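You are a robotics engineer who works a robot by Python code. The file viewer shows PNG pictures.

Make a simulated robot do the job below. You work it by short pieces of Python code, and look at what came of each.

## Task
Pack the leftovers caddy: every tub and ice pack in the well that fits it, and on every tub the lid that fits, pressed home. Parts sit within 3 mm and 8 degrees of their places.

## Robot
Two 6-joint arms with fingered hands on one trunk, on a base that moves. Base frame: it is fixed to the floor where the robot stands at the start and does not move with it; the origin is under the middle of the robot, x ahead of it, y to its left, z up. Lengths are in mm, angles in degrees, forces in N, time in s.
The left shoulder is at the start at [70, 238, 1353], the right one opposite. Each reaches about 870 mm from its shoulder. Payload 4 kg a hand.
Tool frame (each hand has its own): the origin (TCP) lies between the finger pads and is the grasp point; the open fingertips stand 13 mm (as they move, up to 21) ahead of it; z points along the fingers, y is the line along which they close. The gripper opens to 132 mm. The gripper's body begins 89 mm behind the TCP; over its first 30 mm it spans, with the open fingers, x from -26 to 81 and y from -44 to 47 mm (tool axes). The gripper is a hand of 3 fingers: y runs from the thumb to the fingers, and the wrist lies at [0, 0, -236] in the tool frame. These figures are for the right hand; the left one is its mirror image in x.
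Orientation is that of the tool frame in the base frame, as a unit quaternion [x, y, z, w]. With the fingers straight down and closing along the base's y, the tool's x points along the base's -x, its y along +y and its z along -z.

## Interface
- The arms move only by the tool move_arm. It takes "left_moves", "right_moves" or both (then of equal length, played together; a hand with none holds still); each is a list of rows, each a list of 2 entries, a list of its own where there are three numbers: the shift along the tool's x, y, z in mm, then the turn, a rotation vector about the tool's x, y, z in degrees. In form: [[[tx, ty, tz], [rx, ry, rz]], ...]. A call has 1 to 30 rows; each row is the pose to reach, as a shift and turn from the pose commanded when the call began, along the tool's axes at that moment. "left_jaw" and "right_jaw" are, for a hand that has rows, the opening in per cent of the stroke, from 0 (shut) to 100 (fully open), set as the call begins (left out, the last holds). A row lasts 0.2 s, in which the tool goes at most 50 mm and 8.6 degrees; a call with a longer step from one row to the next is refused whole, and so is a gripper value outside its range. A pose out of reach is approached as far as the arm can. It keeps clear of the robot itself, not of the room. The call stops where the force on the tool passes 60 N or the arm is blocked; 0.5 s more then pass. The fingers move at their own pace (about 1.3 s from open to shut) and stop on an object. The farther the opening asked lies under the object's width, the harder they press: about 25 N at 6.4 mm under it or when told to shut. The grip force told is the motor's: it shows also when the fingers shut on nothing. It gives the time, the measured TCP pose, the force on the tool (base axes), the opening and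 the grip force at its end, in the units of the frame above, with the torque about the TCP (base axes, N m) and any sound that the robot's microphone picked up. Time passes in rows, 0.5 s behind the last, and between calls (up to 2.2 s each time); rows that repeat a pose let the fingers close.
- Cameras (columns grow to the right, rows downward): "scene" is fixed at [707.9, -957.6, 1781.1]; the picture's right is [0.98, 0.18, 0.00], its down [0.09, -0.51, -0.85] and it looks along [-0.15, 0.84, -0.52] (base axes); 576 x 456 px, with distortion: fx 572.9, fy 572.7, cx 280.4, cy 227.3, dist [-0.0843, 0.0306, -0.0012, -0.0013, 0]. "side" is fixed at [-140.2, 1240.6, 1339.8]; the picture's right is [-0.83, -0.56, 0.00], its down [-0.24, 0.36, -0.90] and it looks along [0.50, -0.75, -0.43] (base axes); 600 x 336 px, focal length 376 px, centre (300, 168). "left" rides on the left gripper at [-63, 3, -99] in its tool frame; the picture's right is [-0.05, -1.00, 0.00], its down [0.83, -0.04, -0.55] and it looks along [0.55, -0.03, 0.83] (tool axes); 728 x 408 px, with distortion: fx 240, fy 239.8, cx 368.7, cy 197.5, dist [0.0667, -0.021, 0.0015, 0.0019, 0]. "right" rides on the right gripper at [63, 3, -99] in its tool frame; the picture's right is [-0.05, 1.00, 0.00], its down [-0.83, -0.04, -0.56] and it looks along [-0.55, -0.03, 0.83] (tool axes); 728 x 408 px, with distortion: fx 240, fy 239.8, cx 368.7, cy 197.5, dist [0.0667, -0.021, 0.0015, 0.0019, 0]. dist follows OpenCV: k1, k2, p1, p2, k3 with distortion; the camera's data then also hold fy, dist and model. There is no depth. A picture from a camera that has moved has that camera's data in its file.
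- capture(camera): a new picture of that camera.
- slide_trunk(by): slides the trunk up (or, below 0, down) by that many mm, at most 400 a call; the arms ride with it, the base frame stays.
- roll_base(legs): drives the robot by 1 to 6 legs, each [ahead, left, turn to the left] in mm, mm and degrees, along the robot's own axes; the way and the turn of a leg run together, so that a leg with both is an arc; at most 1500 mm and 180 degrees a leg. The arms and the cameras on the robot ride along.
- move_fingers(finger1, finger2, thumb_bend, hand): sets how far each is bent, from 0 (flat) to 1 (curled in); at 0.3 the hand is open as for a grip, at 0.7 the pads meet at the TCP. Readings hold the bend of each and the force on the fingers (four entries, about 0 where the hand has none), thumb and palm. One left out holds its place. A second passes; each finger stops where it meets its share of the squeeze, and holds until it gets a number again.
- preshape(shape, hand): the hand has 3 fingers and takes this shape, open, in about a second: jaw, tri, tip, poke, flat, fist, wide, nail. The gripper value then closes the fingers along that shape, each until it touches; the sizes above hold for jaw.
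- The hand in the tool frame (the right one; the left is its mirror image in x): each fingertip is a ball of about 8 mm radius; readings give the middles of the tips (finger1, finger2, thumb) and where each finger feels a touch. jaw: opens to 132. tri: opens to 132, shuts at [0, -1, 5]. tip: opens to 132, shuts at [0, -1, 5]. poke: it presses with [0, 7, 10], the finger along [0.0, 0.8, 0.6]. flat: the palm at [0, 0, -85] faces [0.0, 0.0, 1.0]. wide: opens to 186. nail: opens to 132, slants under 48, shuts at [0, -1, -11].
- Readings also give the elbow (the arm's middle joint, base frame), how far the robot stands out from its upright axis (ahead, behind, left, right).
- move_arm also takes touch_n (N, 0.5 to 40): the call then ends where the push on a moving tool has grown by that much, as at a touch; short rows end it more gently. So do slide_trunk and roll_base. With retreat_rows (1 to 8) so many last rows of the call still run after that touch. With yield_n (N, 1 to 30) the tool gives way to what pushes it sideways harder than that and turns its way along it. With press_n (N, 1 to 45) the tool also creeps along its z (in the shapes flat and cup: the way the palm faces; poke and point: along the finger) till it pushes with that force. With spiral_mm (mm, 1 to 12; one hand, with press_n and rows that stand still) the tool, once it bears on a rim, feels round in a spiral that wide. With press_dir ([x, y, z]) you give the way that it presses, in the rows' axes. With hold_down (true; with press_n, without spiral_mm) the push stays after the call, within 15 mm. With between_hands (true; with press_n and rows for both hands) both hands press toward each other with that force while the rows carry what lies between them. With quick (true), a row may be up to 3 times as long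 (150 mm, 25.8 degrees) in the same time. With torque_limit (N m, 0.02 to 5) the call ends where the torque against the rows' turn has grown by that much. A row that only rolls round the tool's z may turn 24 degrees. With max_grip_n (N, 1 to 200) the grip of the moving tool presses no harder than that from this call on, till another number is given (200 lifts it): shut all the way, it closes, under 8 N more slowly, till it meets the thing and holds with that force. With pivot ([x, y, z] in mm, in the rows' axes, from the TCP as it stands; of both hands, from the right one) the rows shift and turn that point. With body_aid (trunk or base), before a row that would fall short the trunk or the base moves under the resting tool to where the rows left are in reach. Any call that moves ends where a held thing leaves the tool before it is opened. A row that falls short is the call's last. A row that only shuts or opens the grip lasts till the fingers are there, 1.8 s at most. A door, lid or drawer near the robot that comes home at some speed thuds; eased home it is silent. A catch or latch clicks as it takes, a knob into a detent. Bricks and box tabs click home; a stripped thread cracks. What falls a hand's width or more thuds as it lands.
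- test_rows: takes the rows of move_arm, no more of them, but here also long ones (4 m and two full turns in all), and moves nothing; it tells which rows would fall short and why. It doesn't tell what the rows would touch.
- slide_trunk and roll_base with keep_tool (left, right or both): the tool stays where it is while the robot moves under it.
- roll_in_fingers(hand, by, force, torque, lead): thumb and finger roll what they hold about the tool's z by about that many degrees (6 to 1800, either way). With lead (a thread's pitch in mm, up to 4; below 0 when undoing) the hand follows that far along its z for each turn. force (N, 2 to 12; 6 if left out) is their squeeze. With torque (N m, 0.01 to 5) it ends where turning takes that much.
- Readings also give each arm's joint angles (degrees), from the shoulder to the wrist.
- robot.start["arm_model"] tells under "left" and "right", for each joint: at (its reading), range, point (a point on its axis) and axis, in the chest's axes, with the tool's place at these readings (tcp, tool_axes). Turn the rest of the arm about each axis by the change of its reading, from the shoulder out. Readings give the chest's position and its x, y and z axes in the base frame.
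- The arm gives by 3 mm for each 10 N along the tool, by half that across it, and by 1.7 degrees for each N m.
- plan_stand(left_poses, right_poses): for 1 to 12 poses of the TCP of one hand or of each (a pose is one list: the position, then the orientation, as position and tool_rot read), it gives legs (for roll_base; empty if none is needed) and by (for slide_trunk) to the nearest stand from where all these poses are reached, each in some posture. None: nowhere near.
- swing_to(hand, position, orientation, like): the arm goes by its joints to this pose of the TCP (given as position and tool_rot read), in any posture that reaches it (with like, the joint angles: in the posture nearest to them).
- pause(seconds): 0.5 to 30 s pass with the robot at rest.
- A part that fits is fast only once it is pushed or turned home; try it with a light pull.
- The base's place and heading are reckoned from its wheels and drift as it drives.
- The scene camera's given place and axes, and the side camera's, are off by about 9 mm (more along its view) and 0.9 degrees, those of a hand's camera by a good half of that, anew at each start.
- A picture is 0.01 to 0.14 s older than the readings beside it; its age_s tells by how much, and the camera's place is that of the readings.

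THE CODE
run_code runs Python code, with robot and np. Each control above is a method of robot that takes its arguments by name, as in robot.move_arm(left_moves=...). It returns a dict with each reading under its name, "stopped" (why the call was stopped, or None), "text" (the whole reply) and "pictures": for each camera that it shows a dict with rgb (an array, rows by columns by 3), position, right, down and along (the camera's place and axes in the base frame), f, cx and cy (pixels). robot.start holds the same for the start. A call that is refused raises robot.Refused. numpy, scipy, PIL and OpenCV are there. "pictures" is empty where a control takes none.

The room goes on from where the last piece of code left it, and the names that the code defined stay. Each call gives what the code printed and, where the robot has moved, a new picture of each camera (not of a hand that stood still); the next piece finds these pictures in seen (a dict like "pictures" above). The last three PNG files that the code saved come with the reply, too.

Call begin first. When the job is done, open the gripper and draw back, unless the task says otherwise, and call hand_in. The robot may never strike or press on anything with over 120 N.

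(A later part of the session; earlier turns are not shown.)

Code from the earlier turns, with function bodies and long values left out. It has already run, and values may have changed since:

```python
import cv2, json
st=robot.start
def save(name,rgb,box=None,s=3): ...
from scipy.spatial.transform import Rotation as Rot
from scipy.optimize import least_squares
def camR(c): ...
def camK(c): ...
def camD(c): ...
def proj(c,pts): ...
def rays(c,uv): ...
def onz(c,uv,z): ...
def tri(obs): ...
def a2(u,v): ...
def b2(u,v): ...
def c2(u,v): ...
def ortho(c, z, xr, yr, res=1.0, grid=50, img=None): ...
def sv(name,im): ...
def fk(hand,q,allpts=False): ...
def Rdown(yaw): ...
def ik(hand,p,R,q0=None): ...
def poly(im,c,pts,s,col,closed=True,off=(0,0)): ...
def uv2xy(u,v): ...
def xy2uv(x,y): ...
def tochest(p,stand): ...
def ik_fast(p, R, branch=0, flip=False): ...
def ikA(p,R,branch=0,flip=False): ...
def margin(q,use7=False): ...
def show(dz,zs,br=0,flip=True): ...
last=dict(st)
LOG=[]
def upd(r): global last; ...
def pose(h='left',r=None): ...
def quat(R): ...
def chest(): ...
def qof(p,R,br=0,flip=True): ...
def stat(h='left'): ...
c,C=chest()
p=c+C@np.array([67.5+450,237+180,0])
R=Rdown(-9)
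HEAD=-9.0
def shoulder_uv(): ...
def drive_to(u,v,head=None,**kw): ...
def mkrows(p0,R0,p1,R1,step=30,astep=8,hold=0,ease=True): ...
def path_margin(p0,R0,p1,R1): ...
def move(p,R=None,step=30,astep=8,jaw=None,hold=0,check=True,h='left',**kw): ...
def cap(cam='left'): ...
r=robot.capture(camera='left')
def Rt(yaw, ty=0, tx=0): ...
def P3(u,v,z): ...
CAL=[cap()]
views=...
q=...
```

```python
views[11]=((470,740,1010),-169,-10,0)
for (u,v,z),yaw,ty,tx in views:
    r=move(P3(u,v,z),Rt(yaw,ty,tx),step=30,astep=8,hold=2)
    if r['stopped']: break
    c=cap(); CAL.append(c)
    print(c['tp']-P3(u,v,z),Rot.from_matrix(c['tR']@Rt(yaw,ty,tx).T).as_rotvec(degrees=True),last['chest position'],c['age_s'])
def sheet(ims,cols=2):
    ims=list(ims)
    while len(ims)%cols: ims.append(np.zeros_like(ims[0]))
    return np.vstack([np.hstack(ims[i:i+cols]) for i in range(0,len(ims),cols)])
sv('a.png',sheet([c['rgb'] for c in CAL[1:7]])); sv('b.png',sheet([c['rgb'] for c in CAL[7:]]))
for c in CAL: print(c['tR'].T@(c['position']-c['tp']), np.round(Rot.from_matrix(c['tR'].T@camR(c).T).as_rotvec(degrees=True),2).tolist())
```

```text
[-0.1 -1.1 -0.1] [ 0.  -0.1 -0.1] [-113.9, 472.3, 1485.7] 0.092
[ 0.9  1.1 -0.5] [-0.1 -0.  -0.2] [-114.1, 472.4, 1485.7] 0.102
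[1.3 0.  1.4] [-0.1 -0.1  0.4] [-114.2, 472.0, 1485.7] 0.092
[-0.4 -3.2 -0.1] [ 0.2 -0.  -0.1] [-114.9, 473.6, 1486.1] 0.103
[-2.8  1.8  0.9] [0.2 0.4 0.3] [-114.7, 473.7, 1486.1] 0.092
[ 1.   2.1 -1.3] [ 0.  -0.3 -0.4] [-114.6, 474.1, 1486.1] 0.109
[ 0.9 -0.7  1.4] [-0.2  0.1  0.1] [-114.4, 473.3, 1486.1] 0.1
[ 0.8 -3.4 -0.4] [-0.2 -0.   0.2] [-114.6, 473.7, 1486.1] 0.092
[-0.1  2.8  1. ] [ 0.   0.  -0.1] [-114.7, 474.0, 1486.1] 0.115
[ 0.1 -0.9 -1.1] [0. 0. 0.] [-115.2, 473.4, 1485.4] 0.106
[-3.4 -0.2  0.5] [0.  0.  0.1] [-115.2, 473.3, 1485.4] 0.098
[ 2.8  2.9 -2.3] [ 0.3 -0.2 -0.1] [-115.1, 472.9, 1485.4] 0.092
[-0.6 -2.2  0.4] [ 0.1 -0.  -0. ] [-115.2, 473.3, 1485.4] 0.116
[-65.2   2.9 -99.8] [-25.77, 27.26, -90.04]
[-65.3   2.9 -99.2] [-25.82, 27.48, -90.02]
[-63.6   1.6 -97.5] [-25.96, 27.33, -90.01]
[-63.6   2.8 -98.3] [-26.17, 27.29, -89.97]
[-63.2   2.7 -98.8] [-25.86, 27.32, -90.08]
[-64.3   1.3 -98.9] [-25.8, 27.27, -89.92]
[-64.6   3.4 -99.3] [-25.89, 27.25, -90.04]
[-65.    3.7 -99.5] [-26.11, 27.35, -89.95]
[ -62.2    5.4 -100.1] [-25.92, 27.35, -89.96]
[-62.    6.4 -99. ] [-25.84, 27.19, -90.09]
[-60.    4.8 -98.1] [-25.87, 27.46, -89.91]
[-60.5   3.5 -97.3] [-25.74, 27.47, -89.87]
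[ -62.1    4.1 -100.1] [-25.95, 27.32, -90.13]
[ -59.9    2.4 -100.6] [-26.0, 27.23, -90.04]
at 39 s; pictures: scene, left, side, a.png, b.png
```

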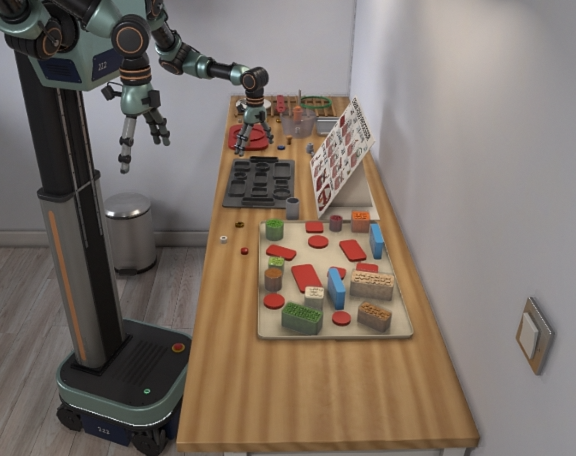

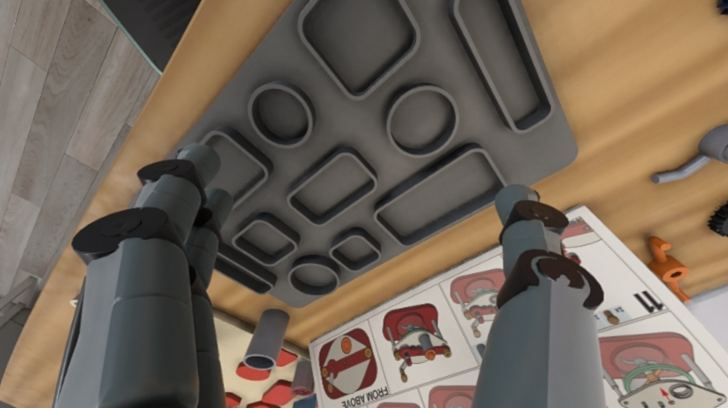

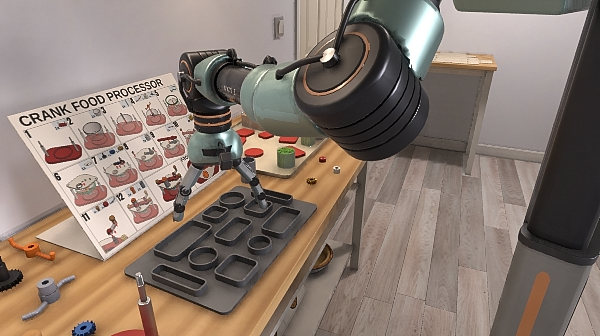

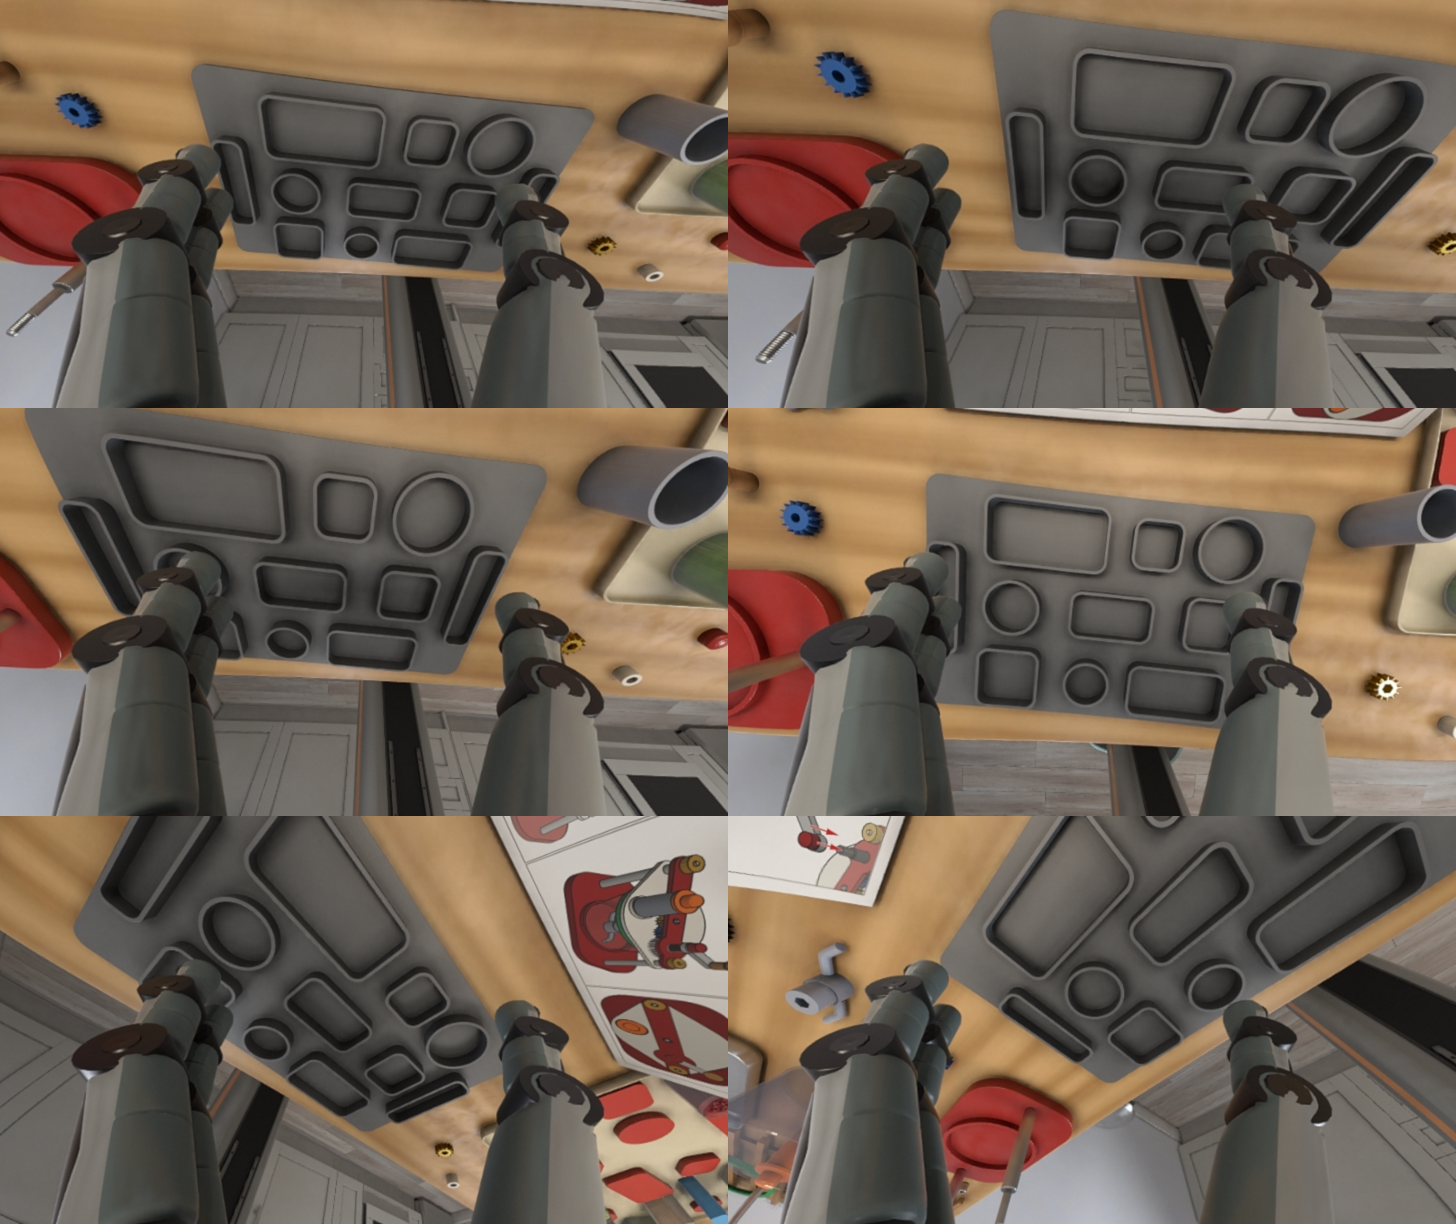

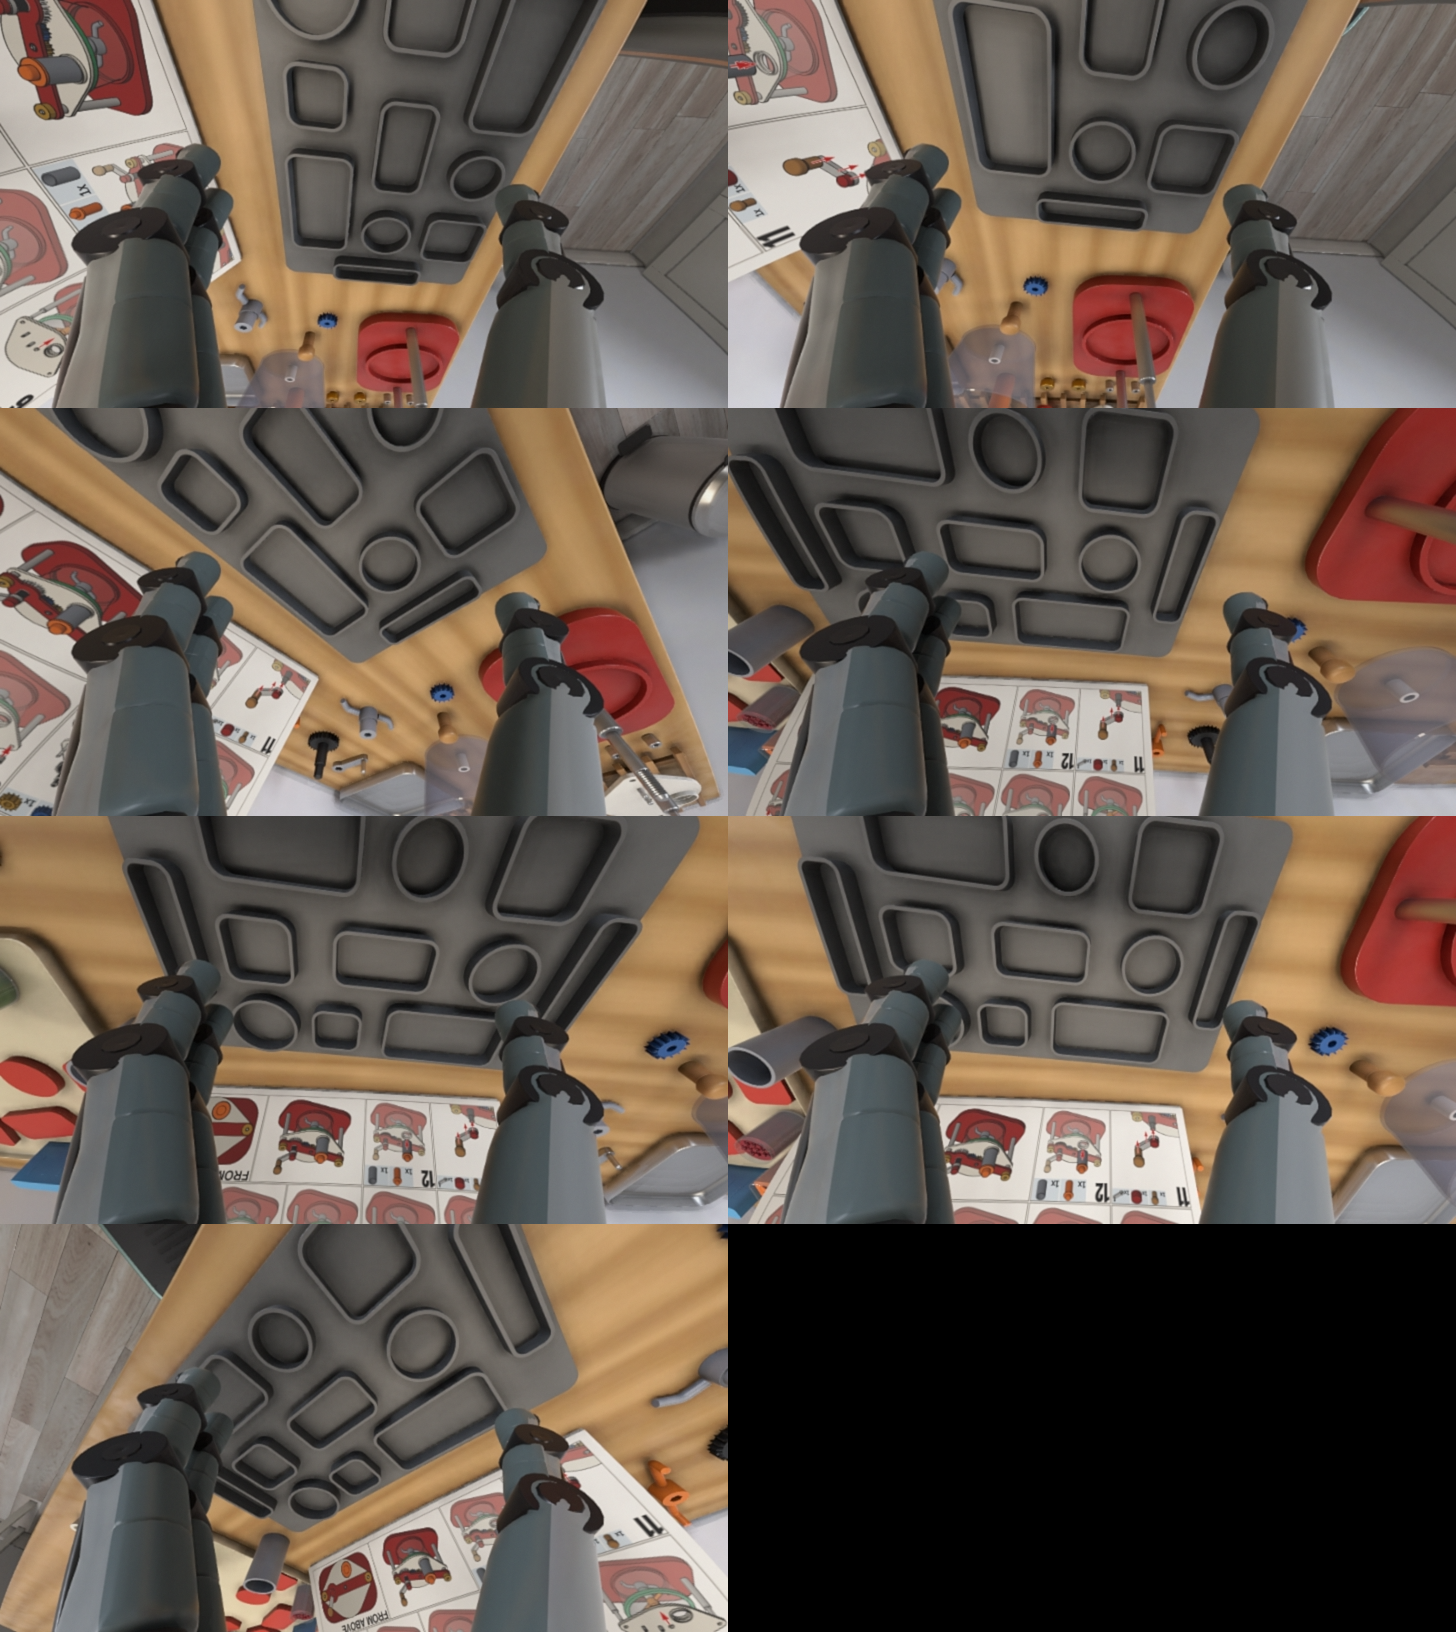

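```python
def orthoUV(c,z,ur,vr,res=0.4,grid=20,img=None):
    us=np.arange(ur[1],ur[0],-res); vs=np.arange(vr[1],vr[0],-res)
    U,V=np.meshgrid(us,vs,indexing='ij')
    xy=uv2xy(U.ravel(),V.ravel())
    pts=np.c_[xy[0],xy[1],np.full(U.size,z)]
    uv=proj(c,pts)
    q=(pts-np.array(c['position']))@camR(c).T
    bad=(q[:,2]<1)|((q[:,0]**2+q[:,1]**2)>(q[:,2]**2)*3.2)
    uv[bad]=-10
    im=cv2.remap(c['rgb'] if img is None else img,uv[:,0].reshape(U.shape).astype(np.float32),uv[:,1].reshape(U.shape).astype(np.float32),cv2.INTER_CUBIC)
    im=np.ascontiguousarray(im)
    if grid:
        for x in np.arange(np.ceil(ur[0]/grid)*grid,ur[1],grid):
            r=int(round((ur[1]-x)/res)); cv2.putText(im,str(int(x)),(2,r+4),0,0.4,(255,255,0),1)
            for y in np.arange(np.ceil(vr[0]/grid)*grid,vr[1],grid):
                cc=int(round((vr[1]-y)/res)); cv2.drawMarker(im,(cc,r),(0,255,255),cv2.MARKER_CROSS,5,1)
        for y in np.arange(np.ceil(vr[0]/grid)*grid,vr[1],grid):
            cc=int(round((vr[1]-y)/res)); cv2.putText(im,str(int(y)),(cc-12,12),0,0.4,(255,255,0),1)
    return im
sv('a.png',orthoUV(CAL[4],890,(340,620),(480,940),0.333))
sv('b.png',orthoUV(CAL[12],890,(340,620),(480,940),0.333))
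for c in CAL: print(c['position']-c['tp']-c['tR']@np.array([-63,3,-99]))
```

```text
[ 2.2 -0.4  0.8]
[2.3 0.4 0.2]
[ 0.9 -1.2 -1.5]
[ 0.6 -0.  -0.7]
[ 0.3 -0.2 -0.1]
[ 2.2  0.  -0.1]
[ 1.5 -0.7  0.3]
[ 1.1 -1.8  0.5]
[2.2 1.2 1.1]
[ 3.3 -1.1  0. ]
[ 3.3 -1.2 -0.9]
[ 2.5  0.  -1.7]
[ 1.3 -0.8  1. ]
[ 2.9 -1.3  1.6]
at 39 s; pictures: a.png, b.png
```

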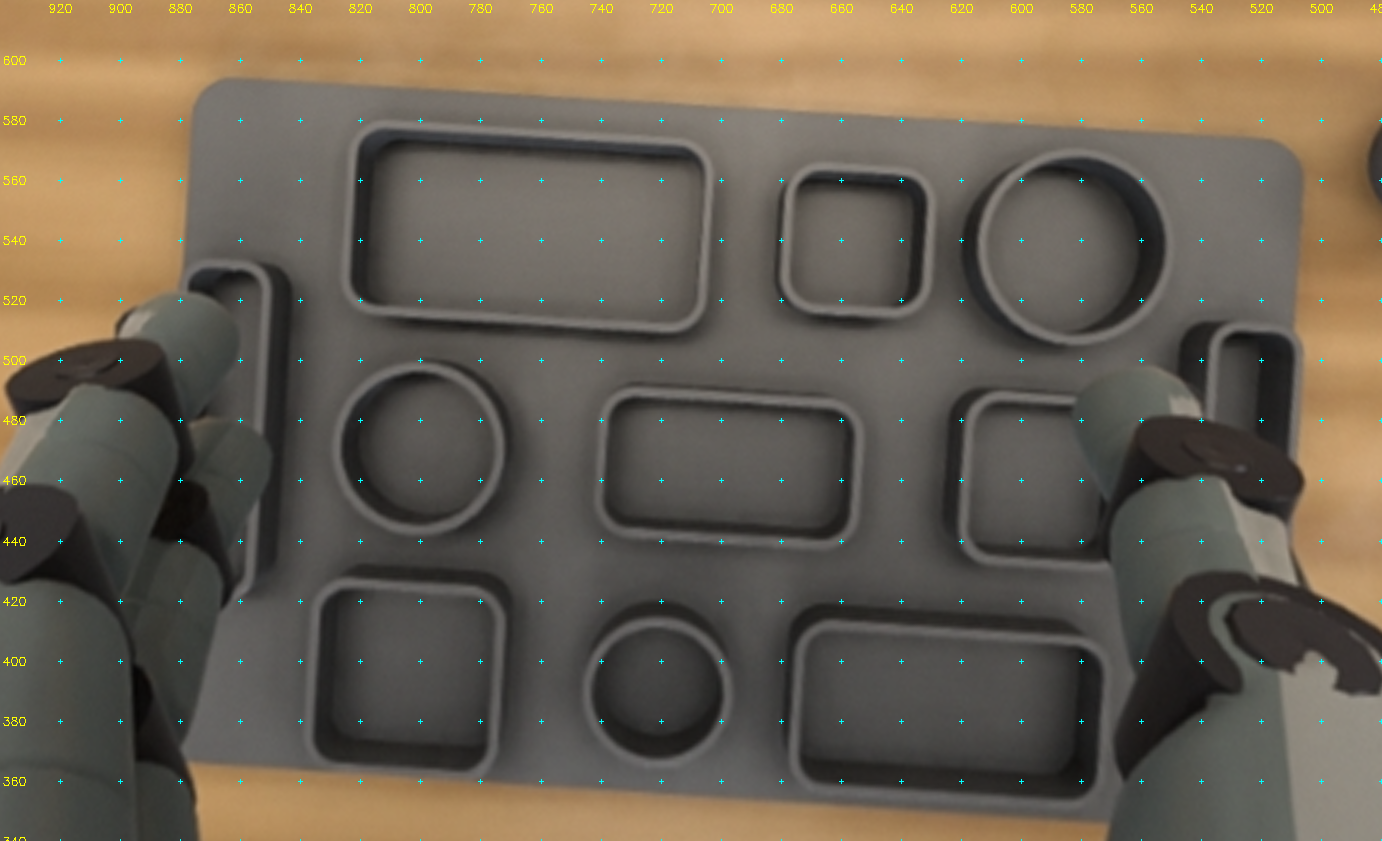

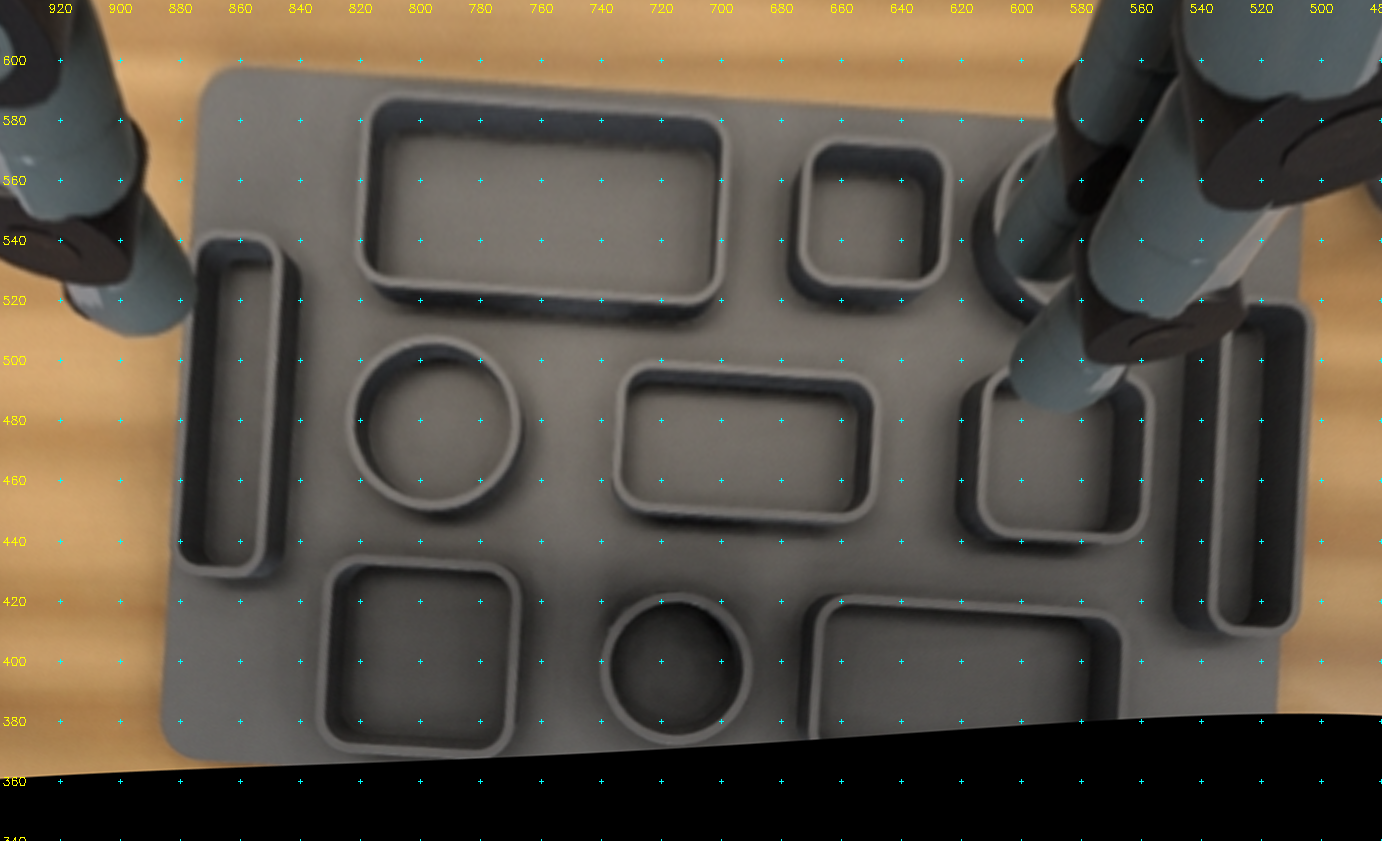

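```python
from scipy.ndimage import map_coordinates, gaussian_filter, gaussian_filter1d
def rr_pts(a,b,r,ds=3.0):
    # rounded rectangle with half sizes a (x), b (y); returns points and outward normals
    r=min(r,a,b); P_=[];N_=[]
    for k,(sx,sy) in enumerate([(1,1),(-1,1),(-1,-1),(1,-1)]):
        n=max(2,int(round(r*np.pi/2/ds)))
        for t in (np.arange(n)+.5)/n:
            an=(k+t)*np.pi/2; nn=np.array([np.cos(an),np.sin(an)])
            P_.append(np.array([sx*(a-r),sy*(b-r)])+r*nn);N_.append(nn)
        nn=np.round([np.cos((k+1)*np.pi/2),np.sin((k+1)*np.pi/2)]); tt=np.array([-nn[1],nn[0]])
        Ln=2*(a-r) if k%2==0 else 2*(b-r); n=int(round(Ln/ds))
        for t in (np.arange(n)+.5)/max(n,1):
            P_.append(np.array([sx*(a-r),sy*(b-r)])+r*nn+tt*Ln*t);N_.append(nn)
    return np.array(P_),np.array(N_)
def rr_sdf(p,a,b,r):
    qx=np.abs(p[:,0])-(a-r); qy=np.abs(p[:,1])-(b-r)
    return np.hypot(np.maximum(qx,0),np.maximum(qy,0))+np.minimum(np.maximum(qx,qy),0)-r
def rot2(a): a=np.radians(a); return np.array([[np.cos(a),-np.sin(a)],[np.sin(a),np.cos(a)]])
OPENMASK=np.zeros((408,728),np.uint8)
cv2.fillPoly(OPENMASK,[np.array([[48,408],[74,290],[64,240],[90,208],[130,200],[132,165],[170,150],[190,137],[215,143],[227,165],[226,185],[240,200],[234,225],[222,280],[235,408]]),
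  np.array([[464,408],[488,310],[490,280],[496,255],[490,195],[510,178],[535,180],[545,198],[575,214],[572,250],[600,268],[611,300],[604,320],[612,408]])],255)
def gray(c):
    if 'g' not in c: c['g']=gaussian_filter(c['rgb'].astype(np.float32).mean(2),0.5)
    return c['g']
def samp(img,uv): return map_coordinates(img,[uv[...,1],uv[...,0]],order=1,mode='nearest')
# wells in table uv of CAL[4]: name:(u,v,a(u),b(v),r)
W0={'rectL':(544,763,31,59,10),'sqS':(539,654,23.5,23.5,10),'rndL':(537,583,31,31,31),'rndM':(470.5,800,27,27,27),'rectS':(464,697,24,42.5,10),'sqM':(460,591,27,27,10),
'sqL':(395,804,31,31,10),'rndS':(389.5,721,23.3,23.3,23.3),'rectM':(383.5,624,27,50,10),'iceL':(477,866,54,13,8),'iceR':(455,524,54,13,8)}
WN=list(W0)
cc=np.array([468,694.])
CAD={'xy':uv2xy(*cc)+np.array([3,-2.]),'ang':11-3.3,'t':1.5}
WELL={}
for k,(u,v,a,b,r) in W0.items():
    l=rot2(3.3)@(np.array([u,v])-cc)
    WELL[k]=dict(c=l,a=a,b=b,r=r,z=894. if k.startswith('ice') else 890.)
def camfrom(c,Rc,pc):
    d=dict(c); d['position']=pc; d['right'],d['down'],d['along']=Rc; return d
def pert(c,x):
    # x: shift (camera axes, mm), turn (camera axes, deg)
    Rc=camR(c); U,_,Vt=np.linalg.svd(Rc); Rc=U@Vt
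    return camfrom(c,Rot.from_rotvec(np.radians(x[3:6])).as_matrix().T@Rc,np.array(c['position'])+Rc.T@np.array(x[:3]))
def rim_meas(c,cad,T=4.0,mask=OPENMASK,wells=None,ds=3.0,occl=None):
    g=gray(c); out=[]
    Rw=rot2(cad['ang']); ts=np.arange(-T-4,T+4.01,0.2)
    for k in (wells or WN):
        w=WELL[k]; p,n=rr_pts(w['a'],w['b'],w['r'],ds)
        p=(p+w['c'])@Rw.T+cad['xy']; n=n@Rw.T; z=w['z']+cad.get('dz',0)
        q=(np.c_[p,np.full(len(p),z)]-c['position'])@camR(c).T
        okq=(q[:,2]>20)&((q[:,0]**2+q[:,1]**2)<3*q[:,2]**2)
        if occl is not None: okq&=~occl(c,np.c_[p,np.full(len(p),z)])
        p=p[okq];n=n[okq]
        if len(p)==0: continue
        tn=np.c_[-n[:,1],n[:,0]]
        prof=0
        for s in (-1,0,1):
            X=p[:,None,:]+n[:,None,:]*ts[None,:,None]+s*tn[:,None,:]
            uv=proj(c,np.c_[X.reshape(-1,2),np.full(X.size//2,z)]).reshape(len(p),len(ts),2)
            prof=prof+samp(g,uv)/3
            if s==0: uv0=uv; 
        uvt=proj(c,np.c_[p+tn,np.full(len(p),z)])-uv0[:,len(ts)//2]
        uvn=(uv0[:,len(ts)//2+5]-uv0[:,len(ts)//2])
        sc=np.abs(uvt[:,0]*uvn[:,1]-uvt[:,1]*uvn[:,0])/np.linalg.norm(uvt,axis=1)  # px per mm across the line
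        ins=(uv0[...,0].min(1)>2)&(uv0[...,0].max(1)<g.shape[1]-3)&(uv0[...,1].min(1)>2)&(uv0[...,1].max(1)<g.shape[0]-3)
        if mask is not None: ins&=samp(mask,uv0).max(1)<1
        gr=np.gradient(gaussian_filter1d(prof,1.5,axis=1),axis=1)/0.2/np.maximum(prof.mean(1),20)[:,None]
        hw=int(round(cad['t']/0.2))
        for i in np.where(ins&(sc>0.55))[0]:
            up=np.maximum(gr[i,:-2*hw],0); dn=np.maximum(-gr[i,2*hw:],0)
            s=np.sqrt(up*dn); tt=ts[hw:-hw]; s[np.abs(tt)>T]=0
            j=np.argmax(s)
            if s[j]<0.035*sc[i]: continue
            for sg,j0 in ((-1,j),(1,j+2*hw)):
                seg=-sg*gr[i,max(j0-4,1):j0+5]; jj=np.argmax(seg)+max(j0-4,1)
                if jj<=0 or jj>=len(ts)-1: continue
                y0,y1,y2=-sg*gr[i,jj-1:jj+2]
                if y1<y0 or y1<y2: continue
                d=0.5*(y0-y2)/(y0-2*y1+y2-1e-9)
                e=uv0[i,jj]+d*(uv0[i,jj+1]-uv0[i,jj-1])/2
                out.append((WN.index(k),sg,e[0],e[1],sc[i]*min(1,y1/sc[i]/0.2)))
    out=np.array(out).reshape(-1,5)
    rc=rays(camfrom(c,np.eye(3),np.zeros(3)),out[:,2:4]) if len(out) else np.zeros((0,3))
    return out,rc
def rim_res(c,ms,cad,wl=None):
    out,rc=ms; wl=wl or WELL
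    idx=out[:,0].astype(int)
    A=np.array([[*wl[k]['c'],wl[k]['a'],wl[k]['b'],wl[k]['r'],wl[k]['z']] for k in WN])[idx]
    d=rc@camR(c); t=(A[:,5]+cad.get('dz',0)-c['position'][2])/d[:,2]
    X=c['position'][:2]+d[:,:2]*t[:,None]
    l=(X-cad['xy'])@rot2(cad['ang'])-A[:,:2]
    return (rr_sdf(l,A[:,2],A[:,3],A[:,4])-out[:,1]*cad['t'])*out[:,4]
def coarse(c,cad,rng=12,mask=OPENMASK,angs=(0,),wells=None,occl=None):
    # brute-force shift of the caddy that puts the rims on bright ridges
    g=gray(c); Rw=rot2(cad['ang']); PP=[];NN=[];ZZ=[]
    for k in (wells or WN):
        w=WELL[k]; p,n=rr_pts(w['a'],w['b'],w['r'],6.); PP.append(p+w['c']);NN.append(n);ZZ+= [w['z']+cad.get('dz',0)]*len(p)
    PP=np.vstack(PP);NN=np.vstack(NN);ZZ=np.array(ZZ); best=(-1e9,)
    for da in angs:
        Rw=rot2(cad['ang']+da); p=PP@Rw.T+cad['xy']; n=NN@Rw.T
        q=(np.c_[p,ZZ]-c['position'])@camR(c).T; uv=proj(c,np.c_[p,ZZ])
        ok=(q[:,2]>20)&((q[:,0]**2+q[:,1]**2)<3*q[:,2]**2)&(uv[:,0]>0)&(uv[:,0]<g.shape[1])&(uv[:,1]>0)&(uv[:,1]<g.shape[0])
        if mask is not None: ok&=samp(mask,uv)<1
        if occl is not None: ok&=~occl(c,np.c_[p,ZZ])
        p=p[ok];n=n[ok];z=ZZ[ok]
        for dx in np.arange(-rng,rng+.1,1.5):
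            dys=np.arange(-rng,rng+.1,1.5)
            X=(p[None]+np.c_[np.full(len(dys),dx),dys][:,None]).reshape(-1,2); zz=np.tile(z,len(dys)); nn=np.tile(n,(len(dys),1))
            a,b,d=[samp(g,proj(c,np.c_[X+s*nn,zz])) for s in (0,-3,3)]
            s=np.clip(np.minimum(a-b,a-d),0,12).reshape(len(dys),-1).mean(1)
            j=np.argmax(s)
            if s[j]>best[0]: best=(s[j],dx,dys[j],da)
    return best
VC=[]
for c in CAL:
    b=coarse(c,CAD); cv=dict(c); cv['position']=c['position']-np.array([b[1],b[2],0])
    for T in (4,2.5):
        ms=rim_meas(cv,CAD,T)
        r=least_squares(lambda x:np.r_[rim_res(pert(cv,x),ms,CAD),x[:3]/5,x[3:]/1],np.zeros(6),loss='soft_l1',f_scale=.5)
        cv=pert(cv,r.x)
    VC.append(cv); print(np.round(b,1),len(ms[0]),round(np.median(np.abs(r.fun)),2),cv['position']-c['position'])
```

```text
[ 6. -9.  3.  0.] 881 0.26 [  8.9 -10.    0. ]
[ 6.  -7.5  0.   0. ] 1208 0.31 [ 7.1 -5.9 -1.6]
[ 4.1 -7.5 -4.5  0. ] 1171 0.61 [ 5.4  6.4 -6.8]
[ 4.9 -7.5  9.   0. ] 1011 0.38 [  6.  -10.5  -5.7]
[ 7.5 -3.   3.   0. ] 1198 0.33 [ 2.6 -5.6 -2. ]
[ 3.9 -9.  -1.5  0. ] 1138 0.3 [ 7.8 -1.2 -4.6]
[ 4.5 -3.   3.   0. ] 903 0.44 [-0.3 -7.4 -5.2]
[4.3 1.5 9.  0. ] 1071 0.32 [ -4.  -10.2  -7.5]
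[5.  4.5 3.  0. ] 673 0.36 [-7.  -2.9 -7.1]
[ 5.8 10.5  1.5  0. ] 917 0.43 [-12.2  -0.5  -6.2]
[ 5. 12. -6.  0.] 1040 0.43 [-9.5  8.1 -4.4]
[ 4.2 10.5  1.5  0. ] 1031 0.43 [-6.9 -1.1 -3.7]
[ 6.4  7.5 -1.5  0. ] 1124 0.45 [-7.   3.4 -3.5]
[ 4.4 10.5 -9.   0. ] 1150 0.39 [-3.6  9.7 -5.7]
at 39 s; pictures: none, as the robot has not moved
```

```python
def packW():
    x=[]
    for k in WN:
        w=WELL[k]; x+=[*w['c'],w['a'],w['b'],w['r']]
    return np.array(x+[WELL['rectL']['z'],WELL['iceL']['z'],CAD['t']])
def unpackW(x):
    wl={}
    for i,k in enumerate(WN):
        cx,cy,a,b,r=x[5*i:5*i+5]
        if k.startswith('rnd'): b=a;r=a
        wl[k]=dict(c=np.array([cx,cy]),a=a,b=b,r=r,z=x[56] if k.startswith('ice') else x[55])
    return wl,x[57]
xm=np.zeros(6)
XV=[np.zeros(6) for c in CAL]
for it in range(3):
    MS=[rim_meas(cv,CAD,2.0) for cv in VC]
    xw0=packW()
    def f(x):
        wl,t=unpackW(x[:58]); cad=dict(CAD,t=t,ang=x[58]); xm=x[59:65]
        res=[(x[:58]-xw0)*0.01]
        for i,c in enumerate(CAL):
            xv=x[65+6*i:71+6*i]
            res.append(rim_res(pert(pert(c,xm),xv),MS[i],cad,wl)*0.5); res.append(xv[:3]/1.0); res.append(xv[3:]/0.2)
        return np.concatenate(res)
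    x0=np.r_[xw0,CAD['ang'],xm,np.concatenate(XV)]
    r=least_squares(f,x0,loss='soft_l1',f_scale=0.3 if it else 1.0,max_nfev=25)
    x=r.x; WELL,CAD['t']=unpackW(x[:58]); CAD['ang']=x[58]; xm=x[59:65]; XV=[x[65+6*i:71+6*i] for i in range(len(CAL))]
    VC=[pert(pert(c,xm),xv) for c,xv in zip(CAL,XV)]
    print(it,r.cost,np.median(np.abs(r.fun))*2,xm.round(2).tolist())
np.set_printoptions(precision=2)
print(CAD)
for k in WN: w=WELL[k]; print(k,w['c'],'inner size',np.array([2*(w['a']-CAD['t']),2*(w['b']-CAD['t']),w['r']-CAD['t']]),round(w['z'],1))
for xv,ms in zip(XV,MS): print(xv,len(ms[0]))
```

```text
0 50.53617197751151 0.0993763751274939 [4.02, -3.61, 4.55, -0.16, -0.32, -0.75]
1 47.14694951830282 0.10182719707181397 [4.03, -3.65, 4.93, -0.16, -0.3, -0.8]
2 46.78541089245139 0.10218617972354045 [4.04, -3.66, 4.93, -0.16, -0.3, -0.8]
{'xy': array([329.98, 768.55]), 'ang': np.float64(8.214030567392228), 't': np.float64(1.4590377067395137)}
rectL [70.47 71.77] inner size [ 54.96 108.29   9.07] 901.7
sqS [ 72.49 -30.94] inner size [41.09 41.11  9.02] 901.7
rndL [ 74.49 -98.09] inner size [54.81 54.81 27.4 ] 901.7
rndM [ -0.66 101.42] inner size [47.91 47.91 23.95] 901.7
rectS [-0.66  4.63] inner size [41.13 76.66  9.06] 901.7
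sqM [  1.36 -94.16] inner size [48.06 48.09  9.06] 901.7
sqL [-72.81 101.46] inner size [55.01 54.91  9.01] 901.7
rndS [-71.8   22.42] inner size [40.93 40.93 20.47] 901.7
rectM [-72.77 -68.5 ] inner size [48.11 92.53  9.14] 901.7
iceL [  1.33 164.67] inner size [100.3   23.39   7.02] 901.7
iceR [   1.42 -155.34] inner size [100.19  23.23   6.98] 901.7
[ 0.02  0.7   1.74 -0.02 -0.01  0.01] 999
[-1.12  0.36 -0.06  0.02 -0.04 -0.02] 1152
[ 0.66  0.24 -0.58  0.05  0.   -0.  ] 1181
[-0.08 -0.21 -0.    0.03  0.14  0.06] 1070
[-0.12 -0.03 -0.16 -0.03 -0.01  0.01] 1152
[ 0.23  0.58  0.32 -0.01  0.01 -0.05] 1150
[-0.13 -0.59 -0.06 -0.01 -0.05 -0.01] 860
[-0.97 -0.24  0.8  -0.    0.02  0.03] 1070
[-0.15 -0.7   0.91  0.01  0.04 -0.02] 626
[ 0.21 -0.33 -0.65 -0.03  0.01  0.11] 858
[ 0.64 -0.06 -0.78  0.05  0.   -0.  ] 1053
[ 0.28  0.87 -0.9  -0.04 -0.07 -0.08] 1022
[-1.02  0.14  0.16 -0.09  0.    0.04] 1122
[ 0.23 -0.17  0.16  0.11  0.01 -0.06] 1130
at 39 s; pictures: none, as the robot has not moved
```

```python
for c,v in zip(CAL,VC):
    print(c['tR'].T@(v['position']-c['tp']), Rot.from_matrix(c['tR'].T@camR(v).T).as_rotvec(degrees=True))
# nominal mount in the tool frame = mean of reported
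RC_nom=Rot.from_matrix([c['tR'].T@camR(pert(c,np.zeros(6))).T for c in CAL]).mean().as_matrix()  # columns = camera axes in tool
A=np.vstack([np.hstack([c['tR'],np.eye(3)[:,:2]]) for c in CAL]); b=np.concatenate([c['position']-c['tp'] for c in CAL])
s=np.linalg.lstsq(A,b,rcond=None)[0]; print('reported mount, bias',s,(A@s-b).std())
A=np.vstack([np.hstack([c['tR'],np.eye(3)[:,:2]]) for c in CAL]); b=np.concatenate([v['position']-c['tp'] for c,v in zip(CAL,VC)])
s2=np.linalg.lstsq(A,b,rcond=None)[0]; print('true mount, bias',s2,(A@s2-b).std())
PC_nom=np.array([-63,3,-99.])
def toolcam(c,x=None):
    d=camfrom(c,RC_nom.T,PC_nom); return pert(d,xm if x is None else x)
tc=toolcam(CAL[4]); print(tc['position'])
im=cv2.resize(CAL[4]['rgb'],None,fx=4,fy=4,interpolation=cv2.INTER_CUBIC)
def sphere(im,c,X,r,s,col,off=(0,0)):
    d=X-c['position']; D=np.linalg.norm(d); d=d/D; e1=np.cross(d,[0.3,0.1,1]);e1/=np.linalg.norm(e1);e2=np.cross(d,e1)
    a=np.linspace(0,2*np.pi,40); rr=r*np.sqrt(1-(r/D)**2); ctr=X-d*r*r/D
    poly(im,c,ctr+rr*(np.outer(np.cos(a),e1)+np.outer(np.sin(a),e2)),s,col,True,off)
for tp in CAL[4]['tips']:
    sphere(im,tc,tp,8,4,(255,255,0)); sphere(im,toolcam(CAL[4],np.zeros(6)),tp,8,4,(255,0,0))
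sv('a.png',np.hstack([im[4*120:4*290,4*100:4*270],im[4*140:4*310,4*460:4*630]]))
print(CAL[4]['tips'])
```

```text
[-64.22  -1.22 -92.57] [-26.39  27.04 -90.68]
[-65.51  -0.03 -93.31] [-26.44  27.2  -90.68]
[-64.32  -3.04 -91.98] [-26.52  27.06 -90.68]
[-64.28  -1.06 -92.03] [-26.62  27.16 -90.61]
[-63.78  -1.18 -92.82] [-26.49  27.11 -90.71]
[-64.14  -3.04 -92.87] [-26.41  27.05 -90.62]
[-65.65  -0.41 -92.88] [-26.54  26.99 -90.69]
[-65.16   0.7  -92.62] [-26.68  27.14 -90.57]
[-62.77   1.5  -92.85] [-26.48  27.14 -90.65]
[-63.16   2.19 -93.21] [-26.42  27.01 -90.64]
[-61.05   0.16 -92.58] [-26.43  27.19 -90.58]
[-60.82  -0.86 -92.41] [-26.45  27.2  -90.57]
[-62.3    1.05 -93.96] [-26.6   27.17 -90.73]
[-60.47  -1.81 -94.2 ] [-26.53  26.9  -90.78]
reported mount, bias [-62.57   3.25 -99.07   1.93  -0.62] 0.8351817615698359
true mount, bias [-63.01  -0.67 -92.91   1.88  -0.64] 0.7305536883565027
[-63.51  -1.02 -92.87]
[[-11.   74.4   5.5]
 [ 11.4  73.9   4.7]
 [ -0.5 -75.1   3.8]]
at 39 s; pictures: a.png
```

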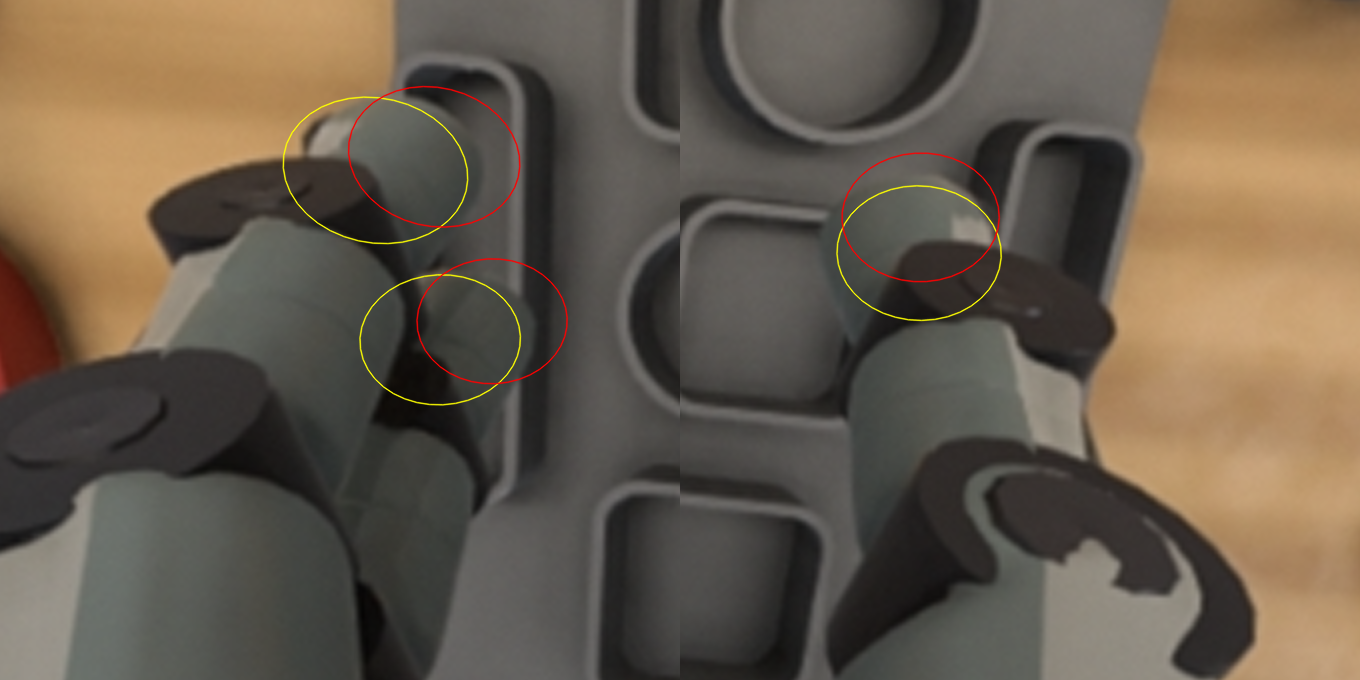

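```python
r=move(P3(500,720,1000),Rt(-169),hold=1)
def jaw(pc,n=2,h='left',**kw):
    return upd(robot.move_arm(**{h+'_moves':[[[0,0,0],[0,0,0]]]*n,h+'_jaw':float(pc)},**kw))
FJ={}
for shape in ('jaw','tri','nail'):
    upd(robot.preshape(shape=shape,hand='left'))
    for pc in (100,70,55,45,35,25,15,0):
        jaw(pc,3); c=cap(); FJ[shape,pc]=c
        print(shape,pc,c['w'],c['tips'].tolist(),last['left_bend'])
upd(robot.preshape(shape='jaw',hand='left'))
def crop(c,box=(180,100,560,408),s=1.3): return cv2.resize(c['rgb'][box[1]:box[3],box[0]:box[2]],None,fx=s,fy=s,interpolation=cv2.INTER_CUBIC)
sv('a.png',sheet([crop(FJ[s,pc]) for s in ('jaw','tri','nail') for pc in (55,35,0)],3))
```

```text
jaw 100 132.0 [[-11.0, 74.4, 5.5], [11.4, 73.9, 4.7], [-0.5, -75.1, 3.8]] [0.3, 0.3, 0.3]
jaw 70 90.8 [[-12.8, 53.4, 5.2], [11.5, 54.1, 5.5], [0.2, -55.2, 3.6]] [0.42, 0.42, 0.43]
jaw 55 71.7 [[-12.3, 43.7, 5.0], [12.0, 43.7, 4.4], [-0.2, -44.9, 3.7]] [0.48, 0.48, 0.48]
jaw 45 58.7 [[-12.3, 38.7, 4.8], [12.2, 37.8, 4.9], [0.4, -38.1, 3.9]] [0.52, 0.52, 0.52]
jaw 35 45.3 [[-11.8, 30.5, 5.1], [12.6, 29.9, 5.0], [0.0, -31.9, 3.6]] [0.56, 0.56, 0.56]
jaw 25 31.8 [[-12.1, 23.9, 5.0], [11.5, 23.8, 5.0], [0.1, -24.5, 4.7]] [0.6, 0.6, 0.6]
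jaw 15 19.4 [[-12.2, 17.1, 5.6], [11.8, 17.1, 4.3], [-0.1, -19.1, 4.2]] [0.64, 0.64, 0.64]
jaw 0 0.1 [[-11.9, 1.6, 4.6], [11.8, 1.5, 3.9], [0.1, -2.1, 2.4]] [0.73, 0.73, 0.72]
tri 100 131.6 [[-12.2, 74.0, 4.5], [12.0, 73.9, 5.8], [0.2, -75.8, 3.8]] [0.3, 0.3, 0.3]
tri 70 89.5 [[-12.3, 54.0, 5.4], [12.2, 54.1, 5.3], [0.4, -54.8, 3.4]] [0.42, 0.42, 0.43]
tri 55 72.2 [[-11.9, 43.9, 5.2], [12.4, 44.2, 4.8], [0.2, -45.0, 3.7]] [0.48, 0.48, 0.48]
tri 45 59.5 [[-11.6, 37.4, 4.8], [12.3, 38.8, 4.8], [0.2, -37.9, 4.4]] [0.52, 0.52, 0.52]
tri 35 45.0 [[-11.8, 31.6, 5.6], [12.3, 30.5, 6.6], [0.2, -31.1, 4.1]] [0.56, 0.56, 0.56]
tri 25 32.7 [[-11.2, 24.2, 5.4], [12.4, 24.6, 5.1], [0.2, -24.6, 3.4]] [0.6, 0.6, 0.6]
tri 15 19.0 [[-11.3, 17.0, 5.0], [12.3, 16.9, 4.7], [0.1, -19.1, 4.7]] [0.64, 0.64, 0.64]
tri 0 0.0 [[-11.9, 1.7, 3.6], [12.4, 1.2, 3.5], [-0.2, -2.1, 2.3]] [0.73, 0.73, 0.73]
nail 100 132.2 [[-10.9, 73.1, 6.8], [12.3, 73.8, 5.3], [-0.2, -75.5, 4.2]] [0.3, 0.3, 0.3]
nail 70 88.3 [[-11.8, 54.2, 4.5], [12.0, 53.8, 5.3], [0.8, -55.1, 4.5]] [0.42, 0.42, 0.43]
nail 55 71.9 [[-11.1, 43.9, 4.3], [11.9, 43.9, 4.7], [-0.3, -44.0, 3.0]] [0.48, 0.48, 0.49]
nail 45 58.0 [[-12.2, 37.2, -3.6], [11.9, 36.7, -2.8], [0.0, -37.4, -4.7]] [0.54, 0.54, 0.42]
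nail 35 44.1 [[-12.1, 31.1, -11.1], [12.3, 30.6, -10.6], [-0.8, -31.9, -11.3]] [0.6, 0.6, 0.42]
nail 25 32.5 [[-12.0, 24.2, -10.8], [11.5, 24.4, -10.7], [0.5, -26.0, -11.4]] [0.65, 0.65, 0.48]
nail 15 18.8 [[-12.2, 17.2, -9.8], [12.2, 18.0, -11.3], [0.0, -19.0, -11.6]] [0.7, 0.7, 0.53]
nail 0 0.0 [[-11.9, 1.3, -13.0], [12.5, 0.8, -13.1], [0.6, -3.7, -15.2]] [0.78, 0.78, 0.9]
at 79 s; pictures: scene, left, side, a.png
```

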